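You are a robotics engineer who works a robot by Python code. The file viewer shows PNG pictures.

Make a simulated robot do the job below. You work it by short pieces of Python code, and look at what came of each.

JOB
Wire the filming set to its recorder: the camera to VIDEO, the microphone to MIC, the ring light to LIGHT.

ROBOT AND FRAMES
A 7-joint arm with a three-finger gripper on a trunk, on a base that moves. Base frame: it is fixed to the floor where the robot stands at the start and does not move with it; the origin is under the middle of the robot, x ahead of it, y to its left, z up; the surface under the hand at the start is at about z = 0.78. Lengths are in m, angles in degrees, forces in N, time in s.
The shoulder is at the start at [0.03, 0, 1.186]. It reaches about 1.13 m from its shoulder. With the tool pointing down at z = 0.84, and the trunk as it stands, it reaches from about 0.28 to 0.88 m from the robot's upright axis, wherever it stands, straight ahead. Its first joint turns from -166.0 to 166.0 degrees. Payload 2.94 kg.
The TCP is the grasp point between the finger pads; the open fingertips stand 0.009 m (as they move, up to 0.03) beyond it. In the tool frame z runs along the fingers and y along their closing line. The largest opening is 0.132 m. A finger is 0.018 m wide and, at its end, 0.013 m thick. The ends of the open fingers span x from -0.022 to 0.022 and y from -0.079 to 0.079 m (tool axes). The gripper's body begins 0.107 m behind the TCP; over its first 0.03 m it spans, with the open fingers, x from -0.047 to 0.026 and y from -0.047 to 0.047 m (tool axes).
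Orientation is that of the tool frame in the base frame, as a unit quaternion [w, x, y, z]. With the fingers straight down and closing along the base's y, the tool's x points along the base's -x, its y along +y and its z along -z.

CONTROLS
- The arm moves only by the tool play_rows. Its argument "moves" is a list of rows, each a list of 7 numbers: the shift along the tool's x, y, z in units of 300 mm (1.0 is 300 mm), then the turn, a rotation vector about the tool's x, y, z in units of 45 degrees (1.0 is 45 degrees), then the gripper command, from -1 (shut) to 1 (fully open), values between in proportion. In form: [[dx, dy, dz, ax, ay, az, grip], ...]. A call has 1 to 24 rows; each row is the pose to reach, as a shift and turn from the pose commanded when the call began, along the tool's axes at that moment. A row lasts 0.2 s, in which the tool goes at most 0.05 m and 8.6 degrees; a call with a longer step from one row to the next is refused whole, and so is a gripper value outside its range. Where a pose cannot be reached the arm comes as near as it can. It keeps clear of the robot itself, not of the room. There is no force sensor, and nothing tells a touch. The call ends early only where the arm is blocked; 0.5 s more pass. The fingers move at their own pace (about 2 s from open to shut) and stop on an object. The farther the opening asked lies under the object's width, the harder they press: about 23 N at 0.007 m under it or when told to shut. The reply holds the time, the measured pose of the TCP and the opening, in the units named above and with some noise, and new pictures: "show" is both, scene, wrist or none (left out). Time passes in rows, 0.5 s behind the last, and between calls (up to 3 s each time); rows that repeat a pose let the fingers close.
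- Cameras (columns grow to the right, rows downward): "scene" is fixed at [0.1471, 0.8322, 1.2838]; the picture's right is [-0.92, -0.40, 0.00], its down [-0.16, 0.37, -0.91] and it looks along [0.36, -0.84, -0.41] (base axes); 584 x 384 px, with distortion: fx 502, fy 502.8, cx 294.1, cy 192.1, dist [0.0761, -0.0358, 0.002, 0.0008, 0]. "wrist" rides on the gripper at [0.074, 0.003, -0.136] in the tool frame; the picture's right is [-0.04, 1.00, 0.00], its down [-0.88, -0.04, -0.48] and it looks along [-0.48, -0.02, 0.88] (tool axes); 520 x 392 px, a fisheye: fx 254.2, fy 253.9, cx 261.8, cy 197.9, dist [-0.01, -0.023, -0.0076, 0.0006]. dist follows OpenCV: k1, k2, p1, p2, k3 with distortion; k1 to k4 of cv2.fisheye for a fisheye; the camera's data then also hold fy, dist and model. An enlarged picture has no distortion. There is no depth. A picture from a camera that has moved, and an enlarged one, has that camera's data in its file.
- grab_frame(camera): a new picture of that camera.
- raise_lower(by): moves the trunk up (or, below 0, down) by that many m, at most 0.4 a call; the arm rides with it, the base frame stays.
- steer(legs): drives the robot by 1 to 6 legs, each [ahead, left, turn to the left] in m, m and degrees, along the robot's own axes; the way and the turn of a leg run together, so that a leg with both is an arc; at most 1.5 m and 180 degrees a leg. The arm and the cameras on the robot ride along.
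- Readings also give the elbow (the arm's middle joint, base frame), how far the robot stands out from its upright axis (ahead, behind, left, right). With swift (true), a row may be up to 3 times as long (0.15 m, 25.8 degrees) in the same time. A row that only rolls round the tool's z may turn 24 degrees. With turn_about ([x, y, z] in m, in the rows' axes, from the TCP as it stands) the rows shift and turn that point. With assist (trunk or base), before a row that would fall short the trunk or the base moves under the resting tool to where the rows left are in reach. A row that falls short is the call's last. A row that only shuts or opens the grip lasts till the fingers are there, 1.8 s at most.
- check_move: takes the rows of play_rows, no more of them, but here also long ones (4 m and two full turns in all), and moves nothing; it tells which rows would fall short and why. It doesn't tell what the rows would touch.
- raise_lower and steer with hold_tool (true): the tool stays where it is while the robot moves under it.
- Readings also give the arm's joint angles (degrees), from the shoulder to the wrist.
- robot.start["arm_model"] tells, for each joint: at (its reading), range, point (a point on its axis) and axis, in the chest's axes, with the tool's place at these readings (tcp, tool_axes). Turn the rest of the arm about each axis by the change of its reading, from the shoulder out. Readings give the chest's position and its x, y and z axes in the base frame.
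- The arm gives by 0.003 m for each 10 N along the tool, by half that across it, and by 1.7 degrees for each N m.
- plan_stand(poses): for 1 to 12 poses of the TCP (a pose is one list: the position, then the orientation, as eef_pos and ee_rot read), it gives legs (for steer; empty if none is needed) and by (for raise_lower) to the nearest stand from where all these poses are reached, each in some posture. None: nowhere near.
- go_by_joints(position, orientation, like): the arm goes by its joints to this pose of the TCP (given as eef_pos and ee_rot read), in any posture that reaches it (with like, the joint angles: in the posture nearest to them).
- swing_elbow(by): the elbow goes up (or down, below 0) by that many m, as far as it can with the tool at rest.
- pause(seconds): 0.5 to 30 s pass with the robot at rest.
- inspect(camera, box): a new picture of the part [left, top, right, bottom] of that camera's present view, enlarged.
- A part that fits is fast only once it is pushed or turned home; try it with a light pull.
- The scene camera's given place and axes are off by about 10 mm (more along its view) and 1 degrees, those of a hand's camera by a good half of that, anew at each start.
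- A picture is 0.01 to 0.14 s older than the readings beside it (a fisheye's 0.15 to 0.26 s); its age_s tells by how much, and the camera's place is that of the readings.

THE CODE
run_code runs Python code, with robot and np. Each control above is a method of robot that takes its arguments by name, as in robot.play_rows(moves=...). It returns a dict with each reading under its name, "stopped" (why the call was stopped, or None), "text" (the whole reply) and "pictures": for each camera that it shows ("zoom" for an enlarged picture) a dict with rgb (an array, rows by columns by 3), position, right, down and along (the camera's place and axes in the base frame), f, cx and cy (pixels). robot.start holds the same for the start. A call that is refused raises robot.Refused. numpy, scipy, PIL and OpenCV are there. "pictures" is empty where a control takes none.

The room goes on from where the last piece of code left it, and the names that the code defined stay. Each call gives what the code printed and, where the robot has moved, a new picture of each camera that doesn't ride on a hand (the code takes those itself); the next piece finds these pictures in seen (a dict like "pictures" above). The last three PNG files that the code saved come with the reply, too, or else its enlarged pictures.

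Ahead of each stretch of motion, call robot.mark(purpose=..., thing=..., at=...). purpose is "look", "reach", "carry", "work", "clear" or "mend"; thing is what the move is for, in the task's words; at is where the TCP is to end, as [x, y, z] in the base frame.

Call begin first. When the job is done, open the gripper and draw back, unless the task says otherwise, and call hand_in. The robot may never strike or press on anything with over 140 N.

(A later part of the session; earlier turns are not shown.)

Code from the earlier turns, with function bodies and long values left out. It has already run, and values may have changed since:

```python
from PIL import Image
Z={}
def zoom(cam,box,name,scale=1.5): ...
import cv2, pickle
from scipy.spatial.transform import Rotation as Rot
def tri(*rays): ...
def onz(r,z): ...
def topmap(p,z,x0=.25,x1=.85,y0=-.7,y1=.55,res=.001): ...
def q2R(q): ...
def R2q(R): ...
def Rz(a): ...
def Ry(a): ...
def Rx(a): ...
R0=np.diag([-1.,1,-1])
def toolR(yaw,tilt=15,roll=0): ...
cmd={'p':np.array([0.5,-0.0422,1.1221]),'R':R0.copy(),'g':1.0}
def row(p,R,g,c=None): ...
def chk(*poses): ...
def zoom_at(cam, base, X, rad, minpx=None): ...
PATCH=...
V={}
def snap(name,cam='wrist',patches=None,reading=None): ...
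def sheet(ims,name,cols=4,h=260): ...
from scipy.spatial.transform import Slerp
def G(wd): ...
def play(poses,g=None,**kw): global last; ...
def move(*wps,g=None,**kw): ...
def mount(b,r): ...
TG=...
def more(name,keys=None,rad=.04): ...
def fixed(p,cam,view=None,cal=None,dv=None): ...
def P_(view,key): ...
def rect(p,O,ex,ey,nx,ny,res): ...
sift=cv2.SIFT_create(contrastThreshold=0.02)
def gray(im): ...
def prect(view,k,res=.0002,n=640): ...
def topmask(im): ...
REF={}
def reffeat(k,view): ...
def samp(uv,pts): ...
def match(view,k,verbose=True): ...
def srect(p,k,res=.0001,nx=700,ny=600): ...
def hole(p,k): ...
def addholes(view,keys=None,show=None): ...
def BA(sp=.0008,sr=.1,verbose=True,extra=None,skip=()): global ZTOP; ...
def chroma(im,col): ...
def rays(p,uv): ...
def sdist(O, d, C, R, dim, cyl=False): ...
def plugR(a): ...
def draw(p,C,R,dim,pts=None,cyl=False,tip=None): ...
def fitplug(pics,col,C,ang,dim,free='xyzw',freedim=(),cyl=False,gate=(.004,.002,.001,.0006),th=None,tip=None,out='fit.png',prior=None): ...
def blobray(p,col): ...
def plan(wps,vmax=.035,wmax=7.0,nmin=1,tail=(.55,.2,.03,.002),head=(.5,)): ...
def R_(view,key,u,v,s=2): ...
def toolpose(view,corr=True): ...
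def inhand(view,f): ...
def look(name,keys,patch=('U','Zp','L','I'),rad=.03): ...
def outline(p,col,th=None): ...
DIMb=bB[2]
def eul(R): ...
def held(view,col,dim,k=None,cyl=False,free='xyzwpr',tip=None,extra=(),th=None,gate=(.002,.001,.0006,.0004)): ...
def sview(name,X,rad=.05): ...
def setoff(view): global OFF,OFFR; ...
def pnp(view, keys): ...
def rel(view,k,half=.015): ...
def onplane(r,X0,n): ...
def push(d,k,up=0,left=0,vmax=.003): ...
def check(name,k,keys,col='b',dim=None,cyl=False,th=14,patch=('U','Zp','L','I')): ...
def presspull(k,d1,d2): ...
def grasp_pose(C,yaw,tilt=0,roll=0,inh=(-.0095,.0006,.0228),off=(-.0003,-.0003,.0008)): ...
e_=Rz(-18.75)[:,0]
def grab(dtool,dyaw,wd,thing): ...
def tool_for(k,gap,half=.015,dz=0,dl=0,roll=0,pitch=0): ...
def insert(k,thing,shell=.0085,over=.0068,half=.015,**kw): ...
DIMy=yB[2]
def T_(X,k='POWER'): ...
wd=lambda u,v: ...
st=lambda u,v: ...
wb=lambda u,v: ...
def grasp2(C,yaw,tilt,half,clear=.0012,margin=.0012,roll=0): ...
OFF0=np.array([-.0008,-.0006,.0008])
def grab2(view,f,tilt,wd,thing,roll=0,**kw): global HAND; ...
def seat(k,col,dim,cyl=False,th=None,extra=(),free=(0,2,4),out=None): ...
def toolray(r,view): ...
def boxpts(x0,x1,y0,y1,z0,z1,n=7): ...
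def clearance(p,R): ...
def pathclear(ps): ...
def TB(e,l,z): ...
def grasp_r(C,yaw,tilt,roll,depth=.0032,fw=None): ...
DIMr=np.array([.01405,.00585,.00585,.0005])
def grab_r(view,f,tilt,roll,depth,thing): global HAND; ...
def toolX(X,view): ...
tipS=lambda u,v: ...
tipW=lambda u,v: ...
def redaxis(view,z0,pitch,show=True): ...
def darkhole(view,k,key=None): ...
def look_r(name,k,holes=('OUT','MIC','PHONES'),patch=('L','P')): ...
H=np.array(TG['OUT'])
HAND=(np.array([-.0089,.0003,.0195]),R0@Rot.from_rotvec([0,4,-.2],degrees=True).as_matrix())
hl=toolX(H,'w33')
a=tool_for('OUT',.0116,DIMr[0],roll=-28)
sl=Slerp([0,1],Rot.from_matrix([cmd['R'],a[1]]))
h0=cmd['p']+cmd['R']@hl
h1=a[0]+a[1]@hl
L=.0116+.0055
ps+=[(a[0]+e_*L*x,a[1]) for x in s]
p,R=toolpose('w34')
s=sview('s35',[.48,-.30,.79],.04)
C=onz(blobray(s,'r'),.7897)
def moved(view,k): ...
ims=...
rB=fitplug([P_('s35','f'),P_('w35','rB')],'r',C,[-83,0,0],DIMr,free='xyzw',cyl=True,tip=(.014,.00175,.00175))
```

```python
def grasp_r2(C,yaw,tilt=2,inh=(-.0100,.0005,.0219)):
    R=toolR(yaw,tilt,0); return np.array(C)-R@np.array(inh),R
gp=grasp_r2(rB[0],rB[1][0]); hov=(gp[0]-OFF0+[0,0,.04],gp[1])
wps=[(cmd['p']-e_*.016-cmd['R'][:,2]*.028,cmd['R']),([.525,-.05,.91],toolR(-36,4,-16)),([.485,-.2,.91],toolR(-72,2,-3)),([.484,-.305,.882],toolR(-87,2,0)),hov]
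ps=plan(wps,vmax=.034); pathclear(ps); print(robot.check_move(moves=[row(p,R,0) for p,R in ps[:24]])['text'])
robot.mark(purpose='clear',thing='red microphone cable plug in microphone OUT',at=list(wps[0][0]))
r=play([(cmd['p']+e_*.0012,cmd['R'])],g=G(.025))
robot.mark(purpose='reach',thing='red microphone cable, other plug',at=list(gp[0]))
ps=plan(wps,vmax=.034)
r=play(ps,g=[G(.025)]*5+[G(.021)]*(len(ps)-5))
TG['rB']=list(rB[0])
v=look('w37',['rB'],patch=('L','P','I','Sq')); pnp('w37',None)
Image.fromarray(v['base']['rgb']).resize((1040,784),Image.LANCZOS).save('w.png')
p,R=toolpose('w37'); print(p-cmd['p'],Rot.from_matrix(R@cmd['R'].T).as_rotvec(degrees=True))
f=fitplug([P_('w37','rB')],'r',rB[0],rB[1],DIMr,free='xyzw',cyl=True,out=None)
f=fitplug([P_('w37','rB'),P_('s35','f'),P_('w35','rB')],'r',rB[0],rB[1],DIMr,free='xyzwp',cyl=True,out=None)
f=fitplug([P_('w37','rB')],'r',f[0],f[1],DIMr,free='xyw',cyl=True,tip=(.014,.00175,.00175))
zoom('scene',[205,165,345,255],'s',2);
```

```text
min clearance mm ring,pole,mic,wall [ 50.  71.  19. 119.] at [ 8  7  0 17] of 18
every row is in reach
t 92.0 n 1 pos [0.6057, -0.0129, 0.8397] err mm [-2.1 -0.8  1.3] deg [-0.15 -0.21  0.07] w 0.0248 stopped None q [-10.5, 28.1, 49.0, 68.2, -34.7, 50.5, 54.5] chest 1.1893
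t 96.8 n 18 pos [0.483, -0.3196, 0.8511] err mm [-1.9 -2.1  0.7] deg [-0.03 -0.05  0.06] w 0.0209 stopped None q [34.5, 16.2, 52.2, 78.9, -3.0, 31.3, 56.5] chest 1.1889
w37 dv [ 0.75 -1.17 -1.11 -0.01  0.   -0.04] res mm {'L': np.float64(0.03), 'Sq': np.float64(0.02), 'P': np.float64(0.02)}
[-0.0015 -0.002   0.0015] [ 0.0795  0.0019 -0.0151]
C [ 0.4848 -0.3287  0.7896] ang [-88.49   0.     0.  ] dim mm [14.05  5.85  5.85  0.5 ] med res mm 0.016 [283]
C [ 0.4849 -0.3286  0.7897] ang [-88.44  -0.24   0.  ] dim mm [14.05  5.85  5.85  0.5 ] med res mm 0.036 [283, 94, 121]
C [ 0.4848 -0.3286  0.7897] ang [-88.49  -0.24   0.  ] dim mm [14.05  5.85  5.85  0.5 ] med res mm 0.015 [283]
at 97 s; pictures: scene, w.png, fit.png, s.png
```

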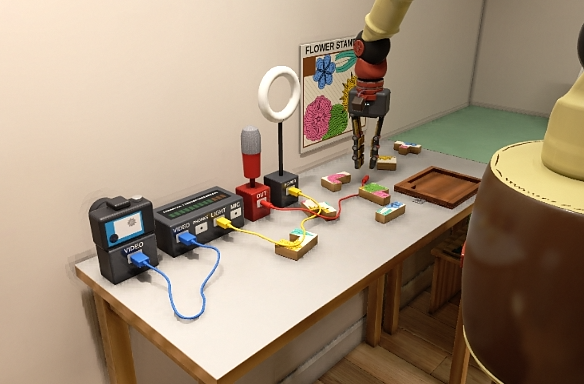

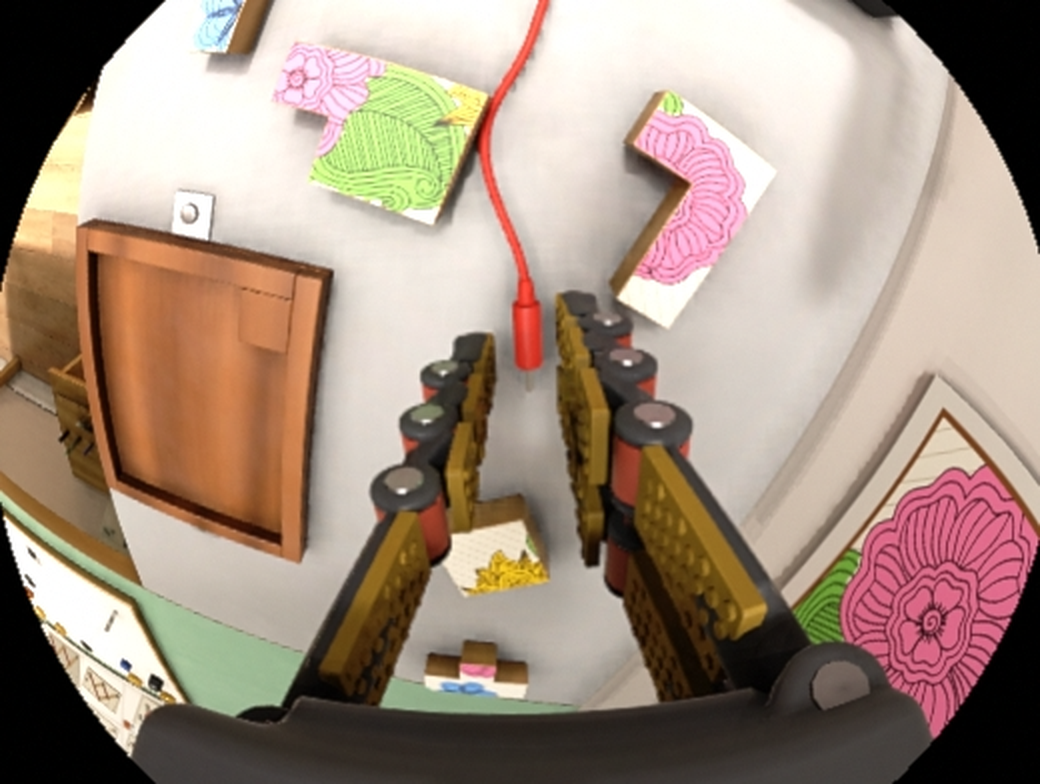

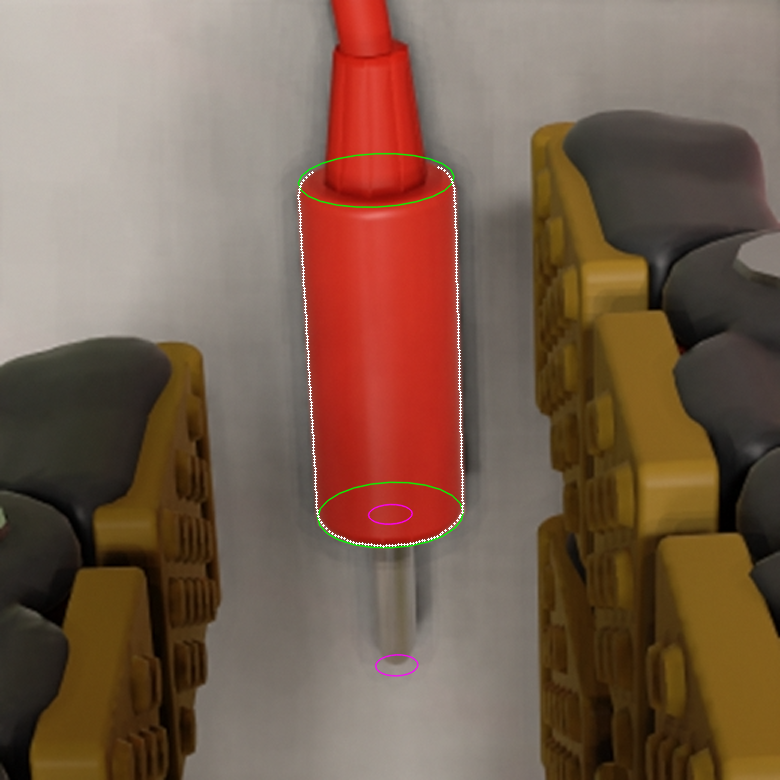

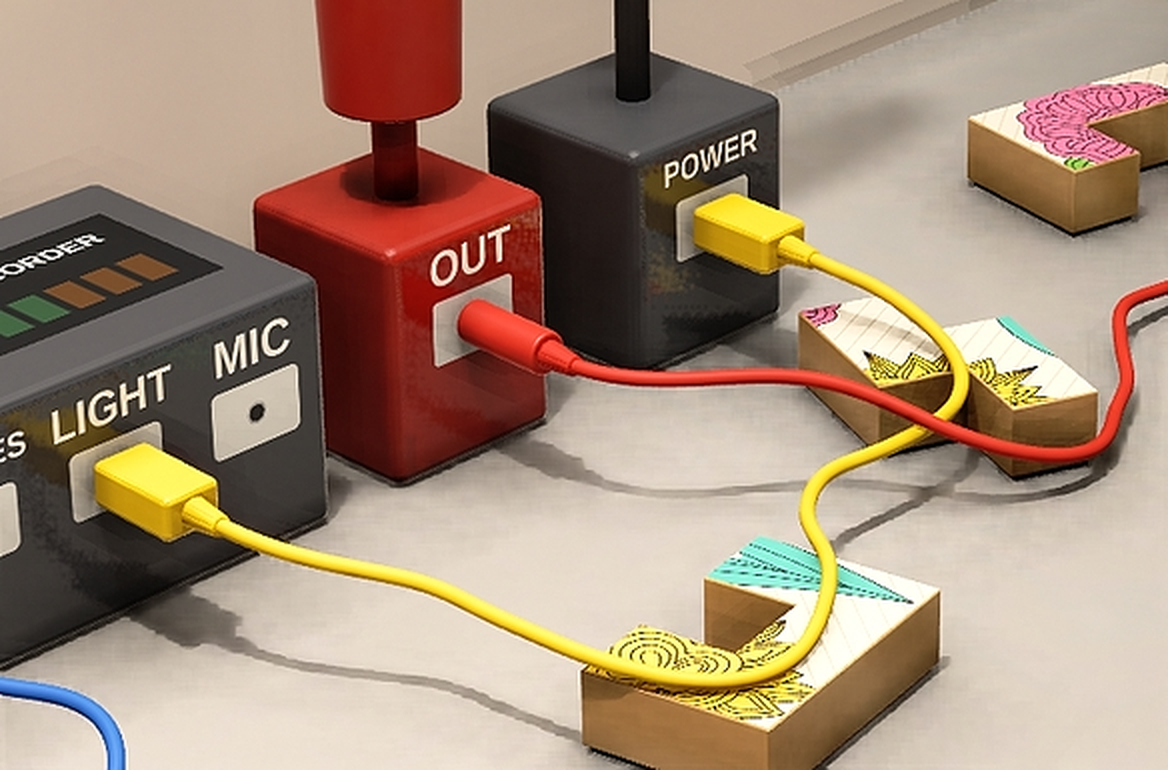

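```python
gp=grasp_r2(f[0],f[1][0]); Xc=onz(R_('w37',None,618,298),ZTOP); d=gp[1].T@(Xc-gp[0]); print('L corner in grasp frame',d)
assert d[1]>.028
pg=cmd['p']+gp[0]-p; Rg=gp[1]@R.T@cmd['R']; print(pg-cmd['p'])
robot.mark(purpose='reach',thing='red microphone cable, other plug',at=list(pg))
ps=plan([(pg+[0,0,.014],Rg),(pg,Rg)],vmax=.015,tail=(.45,.15,.02))
r=play(ps+[ps[-1]],g=[cmd['g']]*len(ps)+[G(.003)])
v=look('w38',[],patch=('L','P','Sq')); pnp('w38',None)
HAND=(np.array([-.0100,.0005,.0225]),R0@Rot.from_rotvec([0,2,0],degrees=True).as_matrix())
print('table-resting plug in tool',toolX(f[0],'w38'))
s=sview('s38',f[0],.04)
f2,h=held('w38','r',DIMr,tip=(.014,.00175,.00175),cyl=True,free='xy'); redaxis('w38',.0225,2)
Image.fromarray(s['rgb']).resize((1168,770),Image.LANCZOS).save('s.png')
```

```text
L corner in grasp frame [0.0105 0.0348 0.005 ]
[ 0.0006  0.0016 -0.0406]
t 99.0 n 7 pos [0.484, -0.3166, 0.8108] err mm [-1.5 -0.7  1.1] deg [0.05 0.11 0.09] w 0.012 stopped None q [34.3, 20.6, 53.3, 76.6, -3.3, 28.2, 57.1] chest 1.1889
w38 dv [-0.32  0.33 -0.23 -0.03 -0.01  0.03] res mm {'L': np.float64(0.02), 'Sq': np.float64(0.04), 'P': np.float64(0.03)}
table-resting plug in tool [-0.0114 -0.0002  0.0217]
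C [ 0.4855 -0.3291  0.7888] ang [-88.43   0.13  -0.14] dim mm [14.05  5.85  5.85  0.5 ] med res mm 0.04 [257]
in hand [-0.0118  0.0004  0.0226] [-0.  2. -0.] visual-cmd mm [-0.7 -0.7  1.2] [0.2  0.15 0.05]
relief [256.1923 174.    ] [0.0113 0.0005 0.0218] front (np.float64(266.2401780209852), np.float64(463.6298373787808)) [-0.026   0.0002  0.0231] yaw -0.4485584178486779
at 99 s; pictures: scene, fit.png, s.png
```

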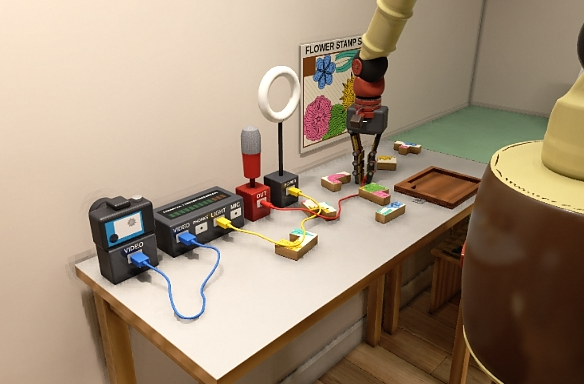

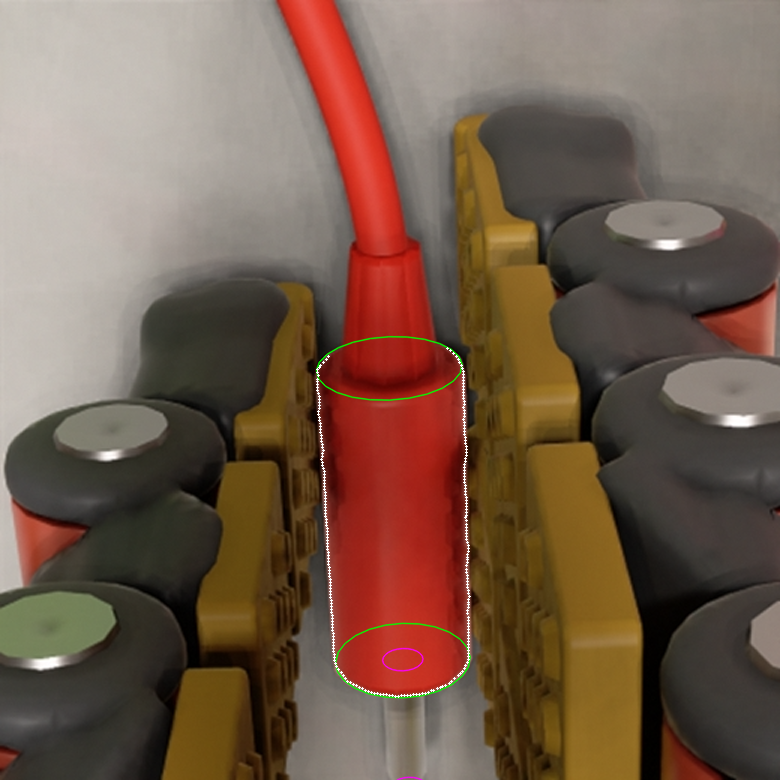

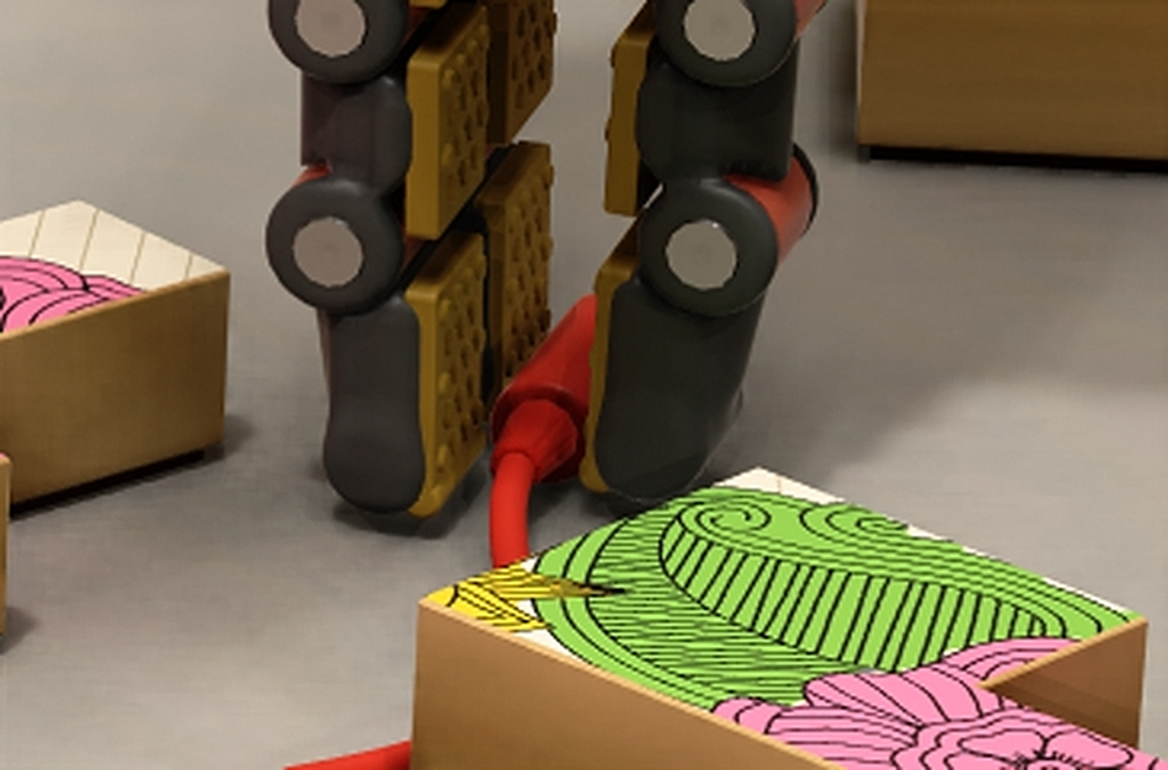

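```python
HAND=(np.array([-.0114,.0004,.0217]),R0@Rot.from_rotvec([0,2,-.3],degrees=True).as_matrix())
setoff('w22'); OFF=np.array([-.0010,-.0010,.0010])
preM=tool_for('MIC',.024,DIMr[0]); print(preM[0],clearance(*tool_for('MIC',-.001,DIMr[0])))
wps=[([.484,-.305,.845],toolR(-88,2)),([.468,-.235,.91],toolR(-85,2)),([.435,-.14,.99],toolR(-72,2)),([.415,-.05,1.06],toolR(-50,2)),([.46,.035,1.075],toolR(-28,2))]
ps=plan(wps,vmax=.032,tail=(.6,.25)); pathclear(ps)
robot.mark(purpose='carry',thing='red microphone cable plug to recorder MIC',at=list(preM[0]))
r=play(ps)
snap('s39','scene'); moved('s39','Zp'); moved('s39','U'); moved('s39','P')
zoom('scene',[200,90,400,280],'s',2)
Image.fromarray(robot.grab_frame(camera='wrist')['pictures']['wrist']['rgb']).resize((1040,784),Image.LANCZOS).save('w.png')
```

```text
[0.6055 0.0554 0.8438] [0.0633 0.1172 0.0191 0.1077]
min clearance mm ring,pole,mic,wall [ 90. 136. 184. 120.] at [4 4 6 0] of 17
t 103.5 n 17 pos [0.4583, 0.0337, 1.0755] err mm [-1.7 -1.3  0.5] deg [-0.23 -0.07  0.09] w 0.012 stopped None q [-5.2, -15.6, 42.8, 103.8, -1.7, 47.0, 34.3] chest 1.1886
Zp inl 50 shift mm (x,y) [12.8 11.8] turn -20.0 scale 0.999
U inl 54 shift mm (x,y) [-0.  -0.1] turn -0.1 scale 1.0
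P inl 143 shift mm (x,y) [-0.   0.1] turn 0.1 scale 1.001
at 103 s; pictures: scene, s.png, w.png
```

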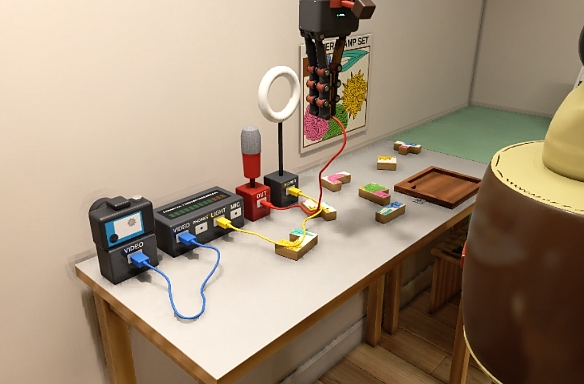

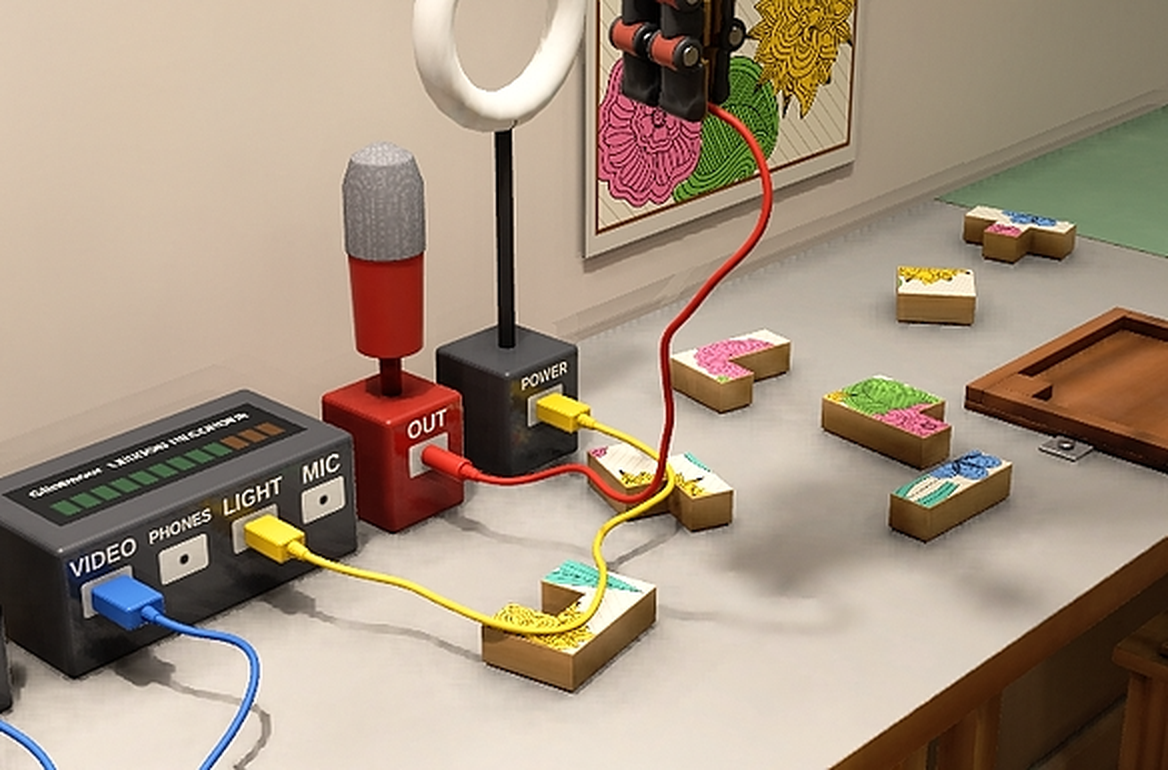

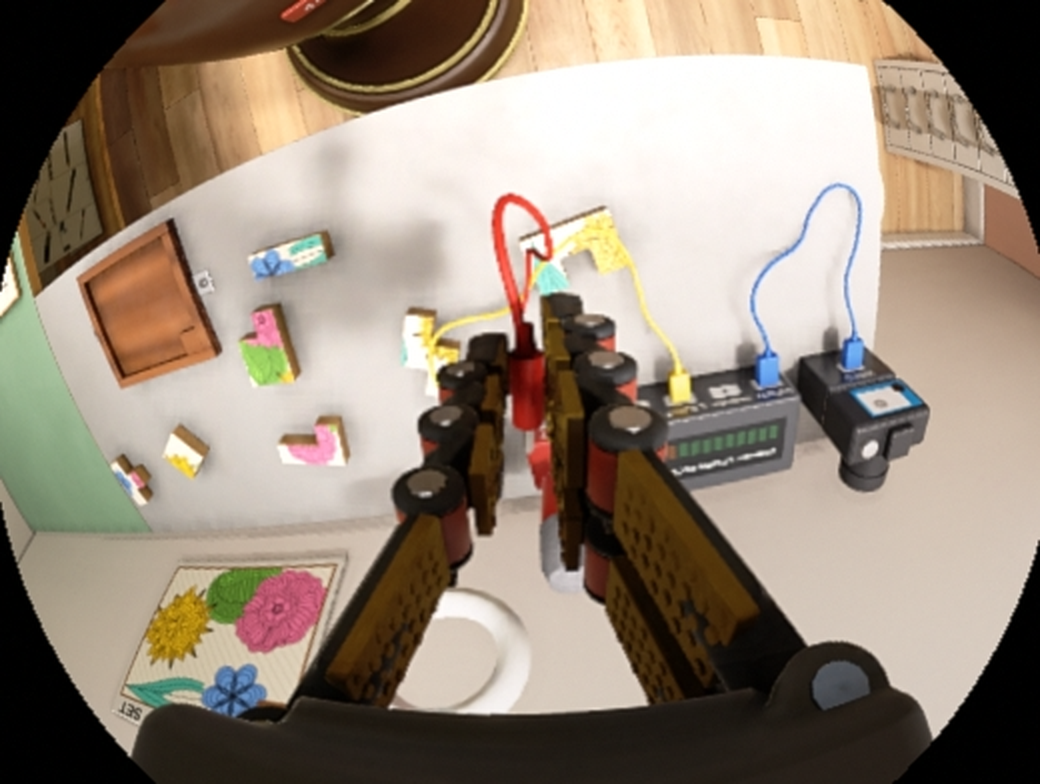

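```python
wps=[([.535,.07,1.01],toolR(-20,2)),([.585,.064,.90],toolR(-19,2)),(preM[0]-e_*.011+[0,0,.006],preM[1]),preM]
ps=plan(wps,vmax=.028); pathclear(ps)
robot.mark(purpose='carry',thing='red microphone cable plug to recorder MIC',at=list(preM[0]))
r=play(ps)
v=look_r('w40','MIC',holes=('MIC','PHONES'),patch=('L','P','U'))
snap('s40','scene'); moved('s40','Zp'); moved('s40','U')
p,R=toolpose('w40'); Image.fromarray(draw(P_('w40','h2'),p+R@HAND[0],R@HAND[1],DIMr,cyl=True,tip=(.014,.00175,.00175))).save('a.png')
Image.fromarray(v['base']['rgb']).resize((1040,784),Image.LANCZOS).save('w.png')
sheet([V['w38']['z']['h']['rgb'],V['w40']['z']['h']['rgb']],'b.png',cols=2,h=620)
```

```text
min clearance mm ring,pole,mic,wall [ 77. 126.  40. 133.] at [14 14 14 14] of 15
t 106.7 n 15 pos [0.6044, 0.0539, 0.8454] err mm [-1.1 -1.5  1.6] deg [0.05 0.   0.09] w 0.012 stopped None q [-5.7, 20.6, 48.2, 78.3, -1.8, 30.7, 25.7] chest 1.1886
MIC [ 91.6 115.9] [47 44]
PHONES [ 82.3 118.8] [49 48]
w40 dv [ 1.21 -1.39  0.45  0.12  0.1  -0.04] res mm {'PHONES': np.float64(0.05), 'L': np.float64(0.41), 'MIC': np.float64(0.04), 'U': np.float64(0.06)}
front vs socket (along,left,up) mm [-23.39  -0.7    0.12] ang [-0.15 -0.03 -0.1 ] visual-cmd [-0.62 -1.76  1.11]
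[0.0065, 0.001, 1.1886]
Zp inl 80 shift mm (x,y) [12.8 11.7] turn -19.8 scale 1.0
U inl 41 shift mm (x,y) [ 0.  -0.1] turn -0.1 scale 1.0
at 107 s; pictures: scene, a.png, w.png, b.png
```

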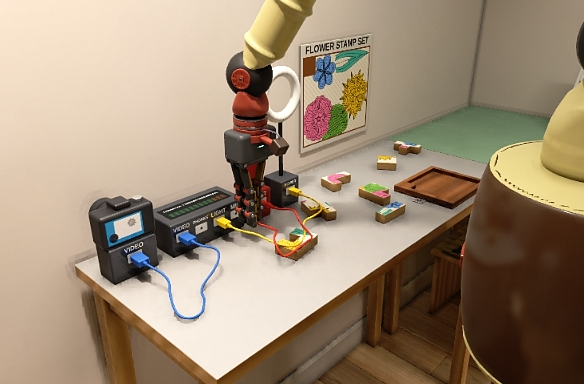

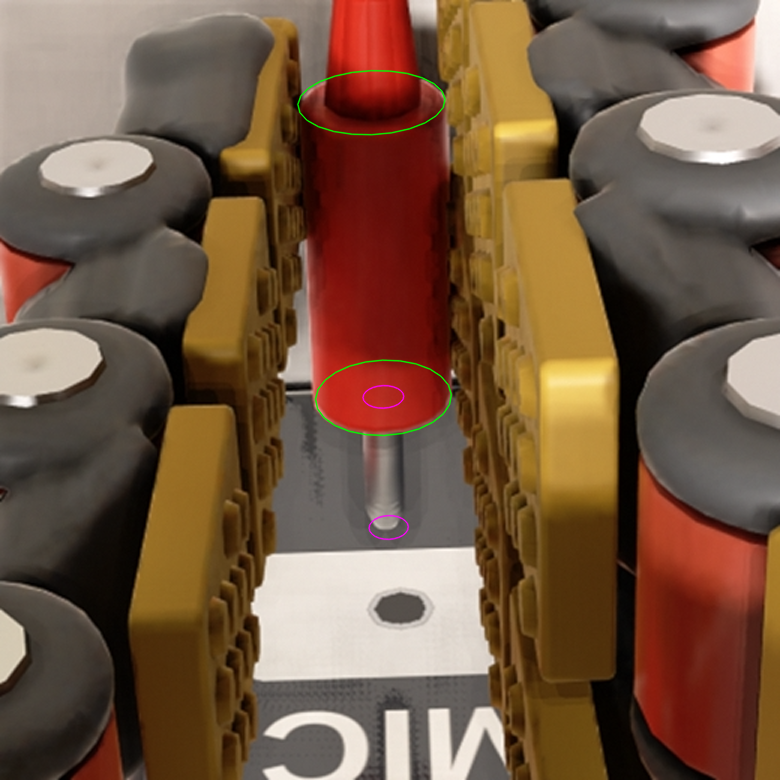

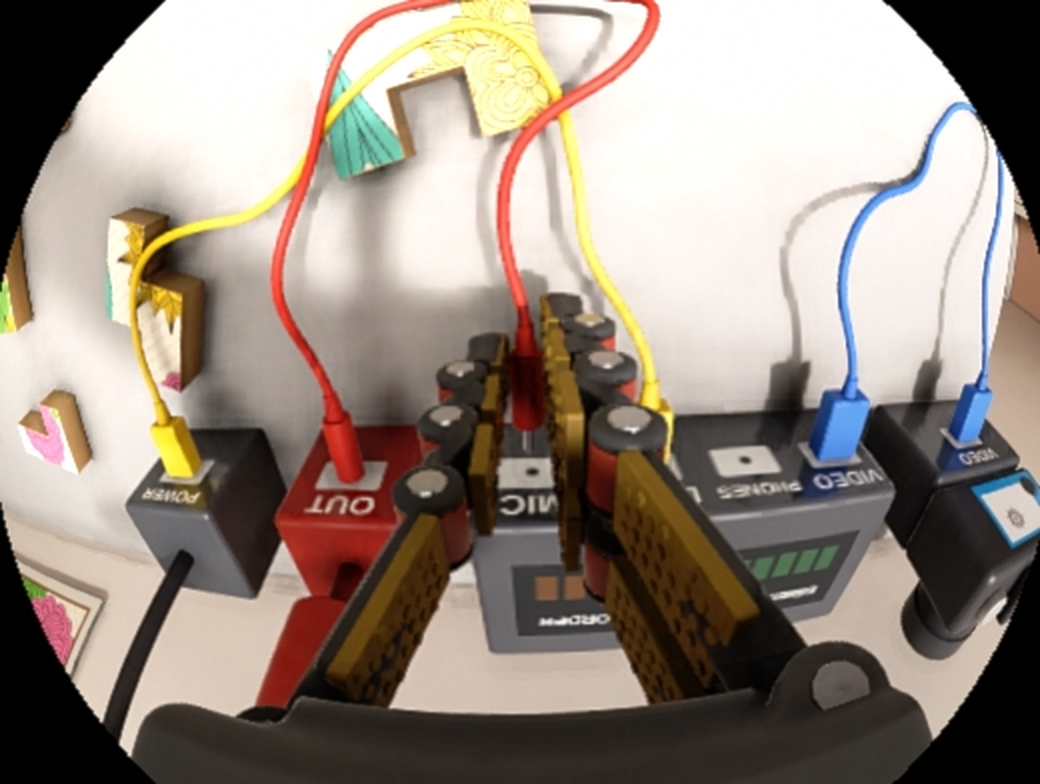

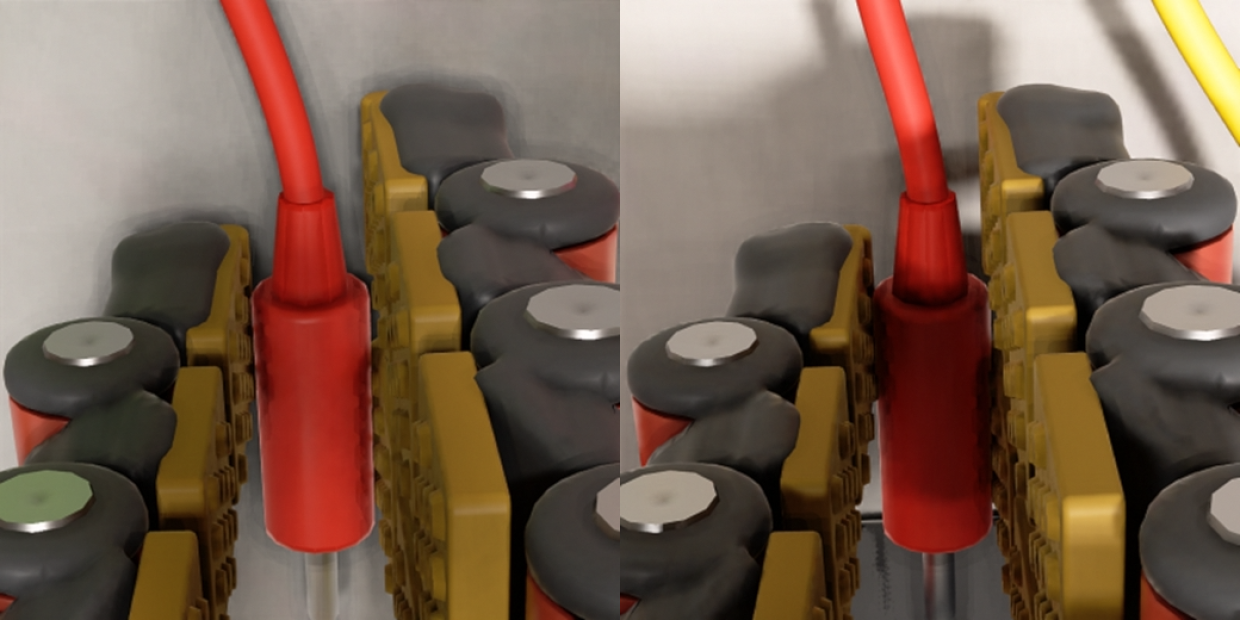

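```python
HAND=(np.array([-.0114,.00035,.0217]),R0@Rot.from_rotvec([0,1.9,-.9],degrees=True).as_matrix())
setoff('w40')
t=tool_for('MIC',.0172,DIMr[0])
robot.mark(purpose='carry',thing='red microphone cable plug to recorder MIC',at=list(t[0]))
r=move(t,vmax=.007,tail=(.4,.05,.002))
v=look_r('w41','MIC',holes=('MIC','PHONES'),patch=('U',))
p,R=toolpose('w41'); Image.fromarray(draw(P_('w41','h2'),p+R@HAND[0],R@HAND[1],DIMr,cyl=True,tip=(.014,.00175,.00175))).save('a.png')
```

```text
t 107.8 n 5 pos [0.6101, 0.0508, 0.8449] err mm [-1.4 -3.1  1.1] deg [-0.15  0.16 -0.32] w 0.012 stopped None q [-5.5, 21.5, 47.7, 77.3, -1.8, 31.3, 25.1] chest 1.1886
MIC [103.6 113.1] [45 45]
PHONES [ 94.1 115.6] [49 47]
w41 dv [ 1.36  0.06  0.09  0.04  0.05 -0.09] res mm {'PHONES': np.float64(0.02), 'MIC': np.float64(0.02), 'U': np.float64(0.03)}
front vs socket (along,left,up) mm [-16.72   0.33  -0.08] ang [-0.25 -0.15 -0.19] visual-cmd [-0.06 -1.41  0.97]
[0.0065, 0.001, 1.1886]
at 108 s; pictures: scene, h.png, a.png
```

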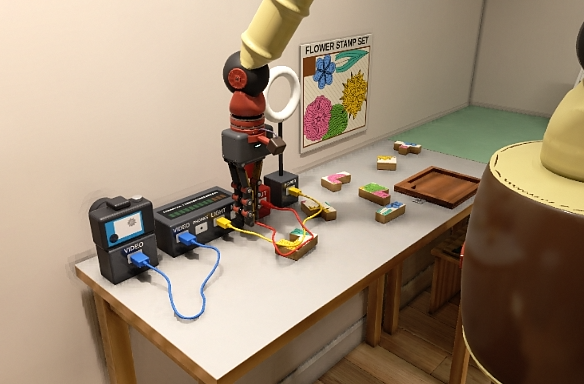

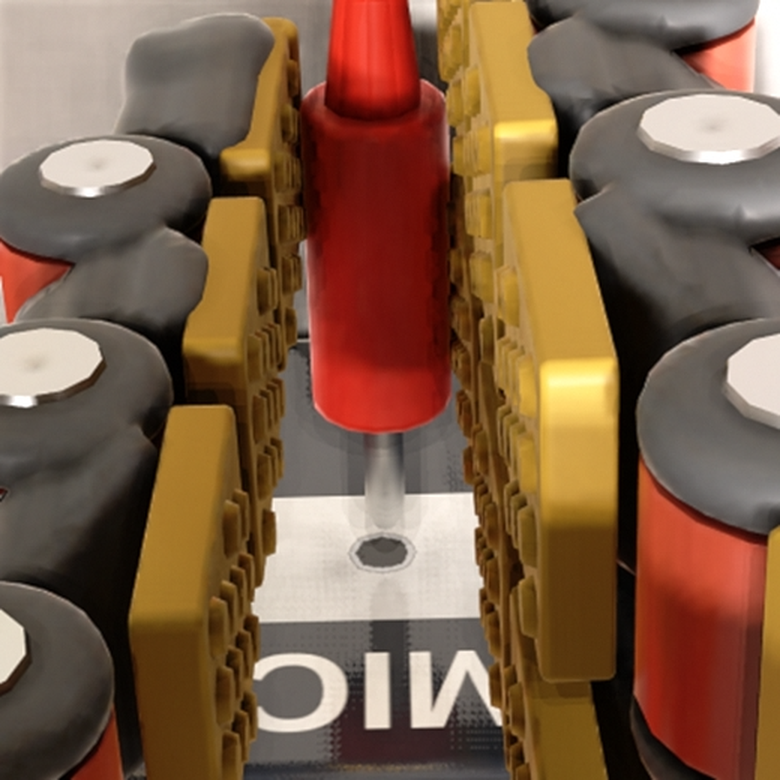

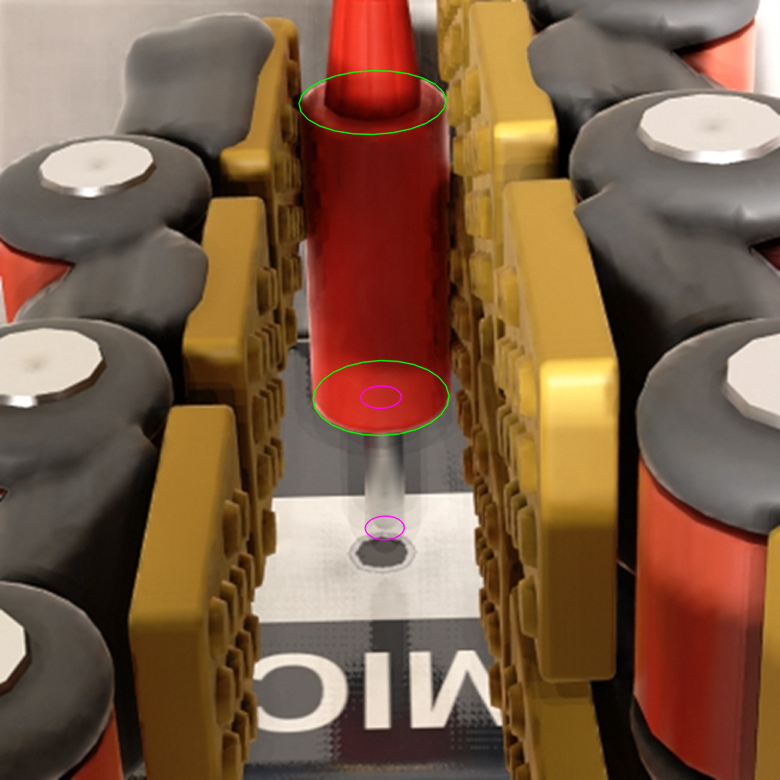

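```python
setoff('w41')
a=tool_for('MIC',.0152,DIMr[0],dz=.0001); t=tool_for('MIC',.004,DIMr[0],dz=.0002)
robot.mark(purpose='work',thing='red microphone cable plug into recorder MIC',at=list(tool_for('MIC',0,DIMr[0])[0]))
s=np.cumsum([.7,1,1,1,.5,.1,.002]); s/=s[-1]
r=play([a]+[(a[0]+(t[0]-a[0])*x,a[1]) for x in s])
v=look_r('w42','MIC',holes=('PHONES',),patch=('U','L'))
p,R=toolpose('w42'); Image.fromarray(draw(P_('w42','h2'),p+R@HAND[0],R@HAND[1],DIMr,cyl=True,tip=(.014,.00175,.00175))).save('h.png')
```

```text
t 109.5 n 8 pos [0.6207, 0.0497, 0.8459] err mm [-2.8  0.4  1.8] deg [ 0.    0.37 -0.1 ] w 0.012 stopped None q [-4.7, 23.1, 46.8, 75.6, -0.8, 32.9, 22.9] chest 1.1886
PHONES [ 93.2 113.7] [49 48]
w42 dv [ 1.78 -0.18  0.34  0.01  0.23  0.06] res mm {'PHONES': np.float64(0.06), 'L': np.float64(0.16), 'U': np.float64(0.06)}
front vs socket (along,left,up) mm [-6.16  0.11 -0.01] ang [0.32 0.73 0.04] visual-cmd [-1.85 -0.86  1.09]
[0.0061, 0.001, 1.1886]
at 110 s; pictures: scene, h.png
```

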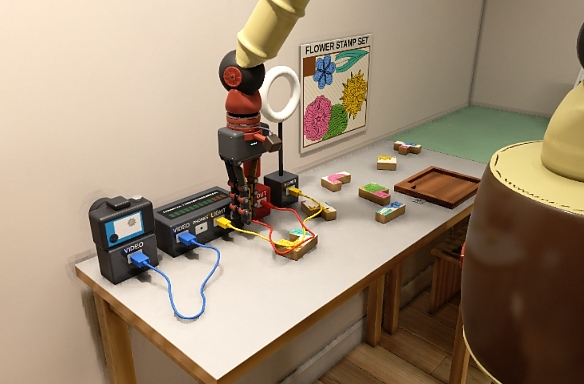

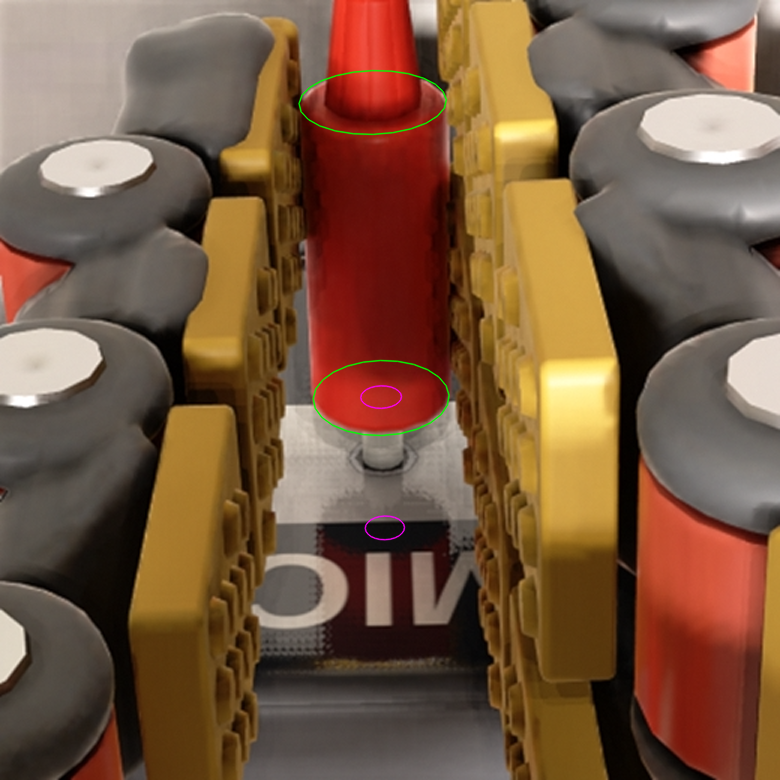

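```python
r=push(.0105,'MIC')
v=look_r('w43','MIC',holes=('PHONES',),patch=('U','L'))
p,R=toolpose('w43'); Image.fromarray(draw(P_('w43','h2'),p+R@HAND[0],R@HAND[1],DIMr,cyl=True,tip=(.014,.00175,.00175))).save('h.png')
```

```text
t 111.0 n 7 pos [0.6274, 0.0463, 0.8447] err mm [-6.   0.4  0.6] deg [0.07 0.82 0.13] w 0.012 stopped None q [-4.3, 24.6, 46.0, 74.2, -0.5, 34.0, 22.3] chest 1.1888
PHONES [115.8 100.2] [48 47]
w43 dv [-0.21  1.32  1.07 -0.04  0.    0.01] res mm {'PHONES': np.float64(0.0), 'L': np.float64(0.03)}
front vs socket (along,left,up) mm [ 0.79  0.02 -0.96] ang [0.32 0.83 0.04] visual-cmd [-5.21  0.19  0.18]
[0.0044, 0.0024, 1.1888]
at 111 s; pictures: scene, h.png
```

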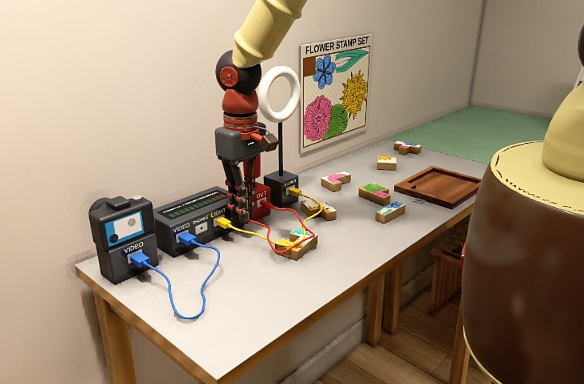

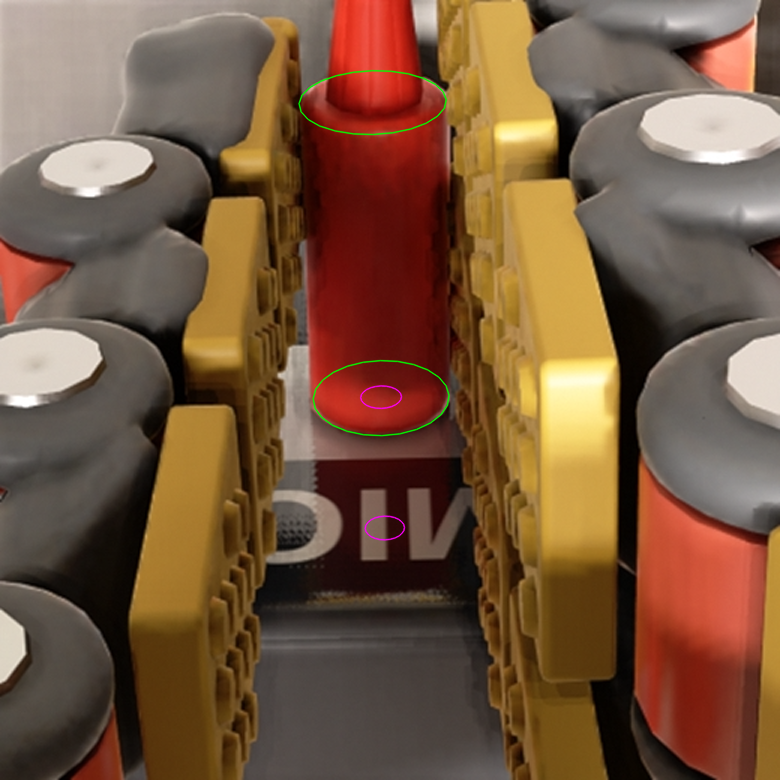

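```python
robot.mark(purpose='work',thing='red microphone cable plug in recorder MIC: light pull',at=list(cmd['p']-e_*.0082))
r=presspull('MIC',0,.0082)
v=look_r('w44','MIC',holes=('PHONES',),patch=('U','L'))
sheet([V['w43']['z']['h2']['rgb'],V['w44']['z']['h2']['rgb']],'h.png',cols=2,h=620)
```

```text
t 112.1 n 5 pos [0.6271, 0.0455, 0.8448] err mm [ 1.5 -3.   0.7] deg [ 0.01 -0.33  0.02] w 0.012 stopped None q [-4.6, 23.1, 46.7, 75.5, -1.1, 32.1, 23.1] chest 1.1887
PHONES [ 92.7 126.2] [50 48]
w44 dv [ 2.34  0.38 -0.49 -0.02 -0.01  0.03] res mm {'PHONES': np.float64(0.0), 'L': np.float64(0.03)}
front vs socket (along,left,up) mm [ 0.71 -0.12 -0.3 ] ang [ 0.33 -0.24  0.25] visual-cmd [ 2.03 -2.51  0.36]
[0.0074, 0.0015, 1.1887]
at 112 s; pictures: scene, h.png
```

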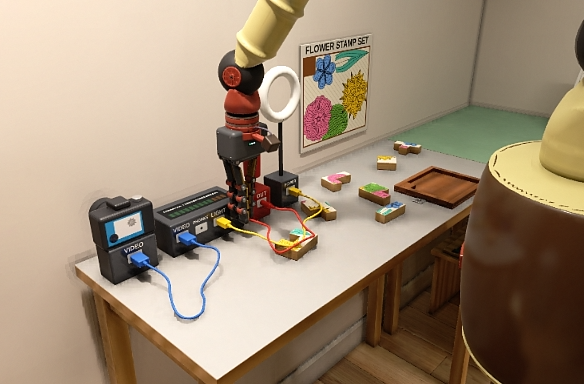

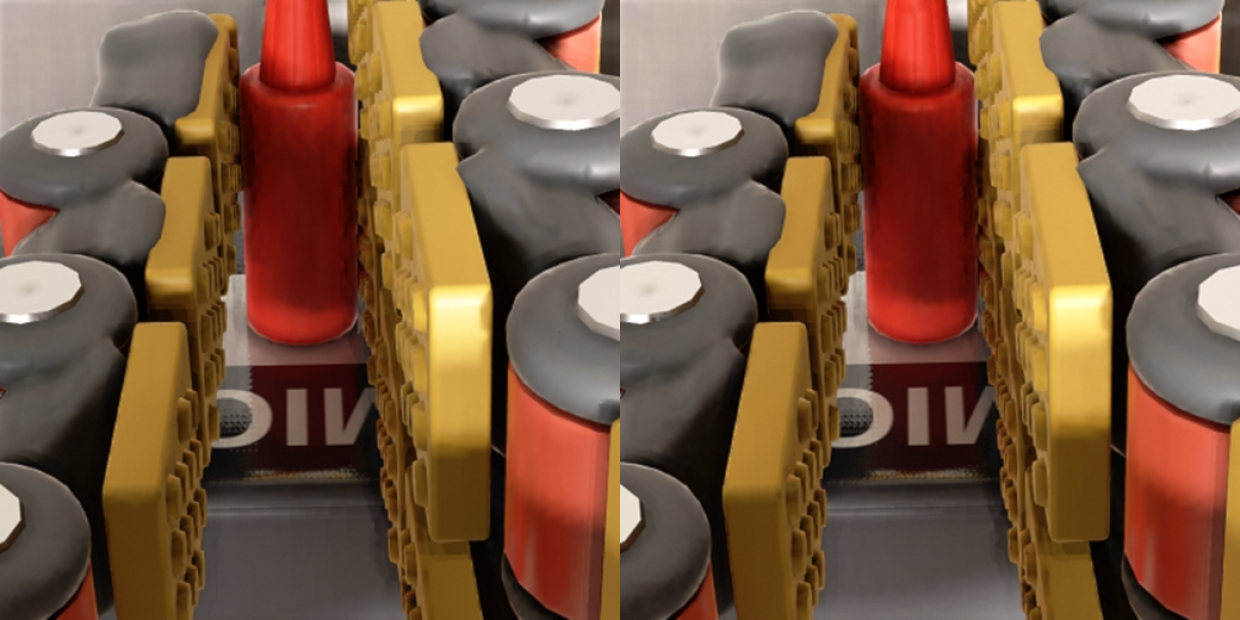

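```python
end=(np.array([.50,.075,1.03]),toolR(-18,0))
robot.mark(purpose='clear',thing='red microphone cable plug in recorder MIC',at=list(end[0]))
r=play([(cmd['p']+e_*.0015,cmd['R'])],g=G(.024))
wps=[(cmd['p']-e_*.012+[0,0,.03],cmd['R']),([.56,.068,.94],toolR(-18,1)),end]
ps=plan(wps,vmax=.028); pathclear(ps)
r=play(ps,g=[G(.024)]*4+[1.0]*(len(ps)-4))
snap('s45','scene')
for k in ['U','Zp','L','P','I','Sq']: moved('s45',k)
v=look('w45',['RV','CV','LIGHT','MIC','OUT','POWER','PHONES'],patch=('L','P','I'),rad=.04); addholes('w45',['PHONES']); pnp('w45',None)
ims=[]
for k,col,dim,cyl,th in [('CV','b',DIMb,False,None),('RV','b',DIMb,False,None),('LIGHT','y',DIMy,False,90),('POWER','y',DIMy,False,90),('MIC','r',DIMr,True,45),('OUT','r',DIMr,True,60)]:
    ims+=seat(k,col,dim,cyl,th,free=(0,2,3,4))
sheet(ims,'a.png',cols=3,h=400)
zoom('scene',[110,170,340,325],'s',2)
Image.fromarray(v['base']['rgb']).resize((1040,784),Image.LANCZOS).save('w.png')
```

```text
t 113.0 n 1 pos [0.6254, 0.0471, 0.8465] err mm [-1.7 -1.   2.4] deg [-0.03  0.14 -0.1 ] w 0.0241 stopped None q [-4.6, 23.5, 46.5, 75.2, -0.9, 32.9, 22.9] chest 1.1888
min clearance mm ring,pole,mic,wall [ 64. 119.  23. 113.] at [0 0 0 0] of 12
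t 115.7 n 12 pos [0.4989, 0.0729, 1.0323] err mm [-1.1 -2.1  2.3] deg [-0.34  0.05  0.28] w 0.1317 stopped None q [-8.9, -5.9, 43.1, 97.0, -0.3, 45.6, 27.0] chest 1.1848
U inl 28 shift mm (x,y) [ 0.1 -0.1] turn -0.1 scale 1.0
Zp inl 80 shift mm (x,y) [12.7 11.7] turn -20.0 scale 1.0
L inl 69 shift mm (x,y) [-0.   0.1] turn 0.1 scale 0.999
P inl 130 shift mm (x,y) [-0.1  0.1] turn 0.0 scale 1.0
I inl 77 shift mm (x,y) [ 0.1 -0.2] turn 0.1 scale 0.998
Sq inl 36 shift mm (x,y) [-0.1  0.3] turn 0.1 scale 1.002
w45 PHONES [354.3 304.8] [ 2.1 -4.8] [50. 51.] [282. 183.] -0.0
w45 dv [ 0.86  0.65 -0.89  0.01 -0.03 -0.04] res mm {'I': np.float64(0.1), 'L': np.float64(0.03), 'P': np.float64(0.08), 'PHONES': np.float64(0.01)}
CV front (along,left,up) mm [0.12 0.   0.42] yaw,pitch,roll [-0.6 -2.2  0. ] res 0.049 [np.int64(192)]
RV front (along,left,up) mm [-0.19  0.    0.56] yaw,pitch,roll [ 0.8 -1.2  0. ] res 0.072 [np.int64(200)]
LIGHT front (along,left,up) mm [-0.55  0.    1.07] yaw,pitch,roll [-0.4 -4.5  0. ] res 0.044 [np.int64(124)]
POWER front (along,left,up) mm [0.1  0.   0.62] yaw,pitch,roll [-1.5 -3.7  0. ] res 0.062 [np.int64(122)]
MIC front (along,left,up) mm [0.25 0.   0.28] yaw,pitch,roll [-0.1  1.1  0. ] res 0.040999999999999995 [np.int64(142)]
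OUT front (along,left,up) mm [ 0.4   0.   -0.07] yaw,pitch,roll [-0.6 -0.6  0. ] res 0.052000000000000005 [np.int64(100)]
at 116 s; pictures: scene, a.png, s.png, w.png
```

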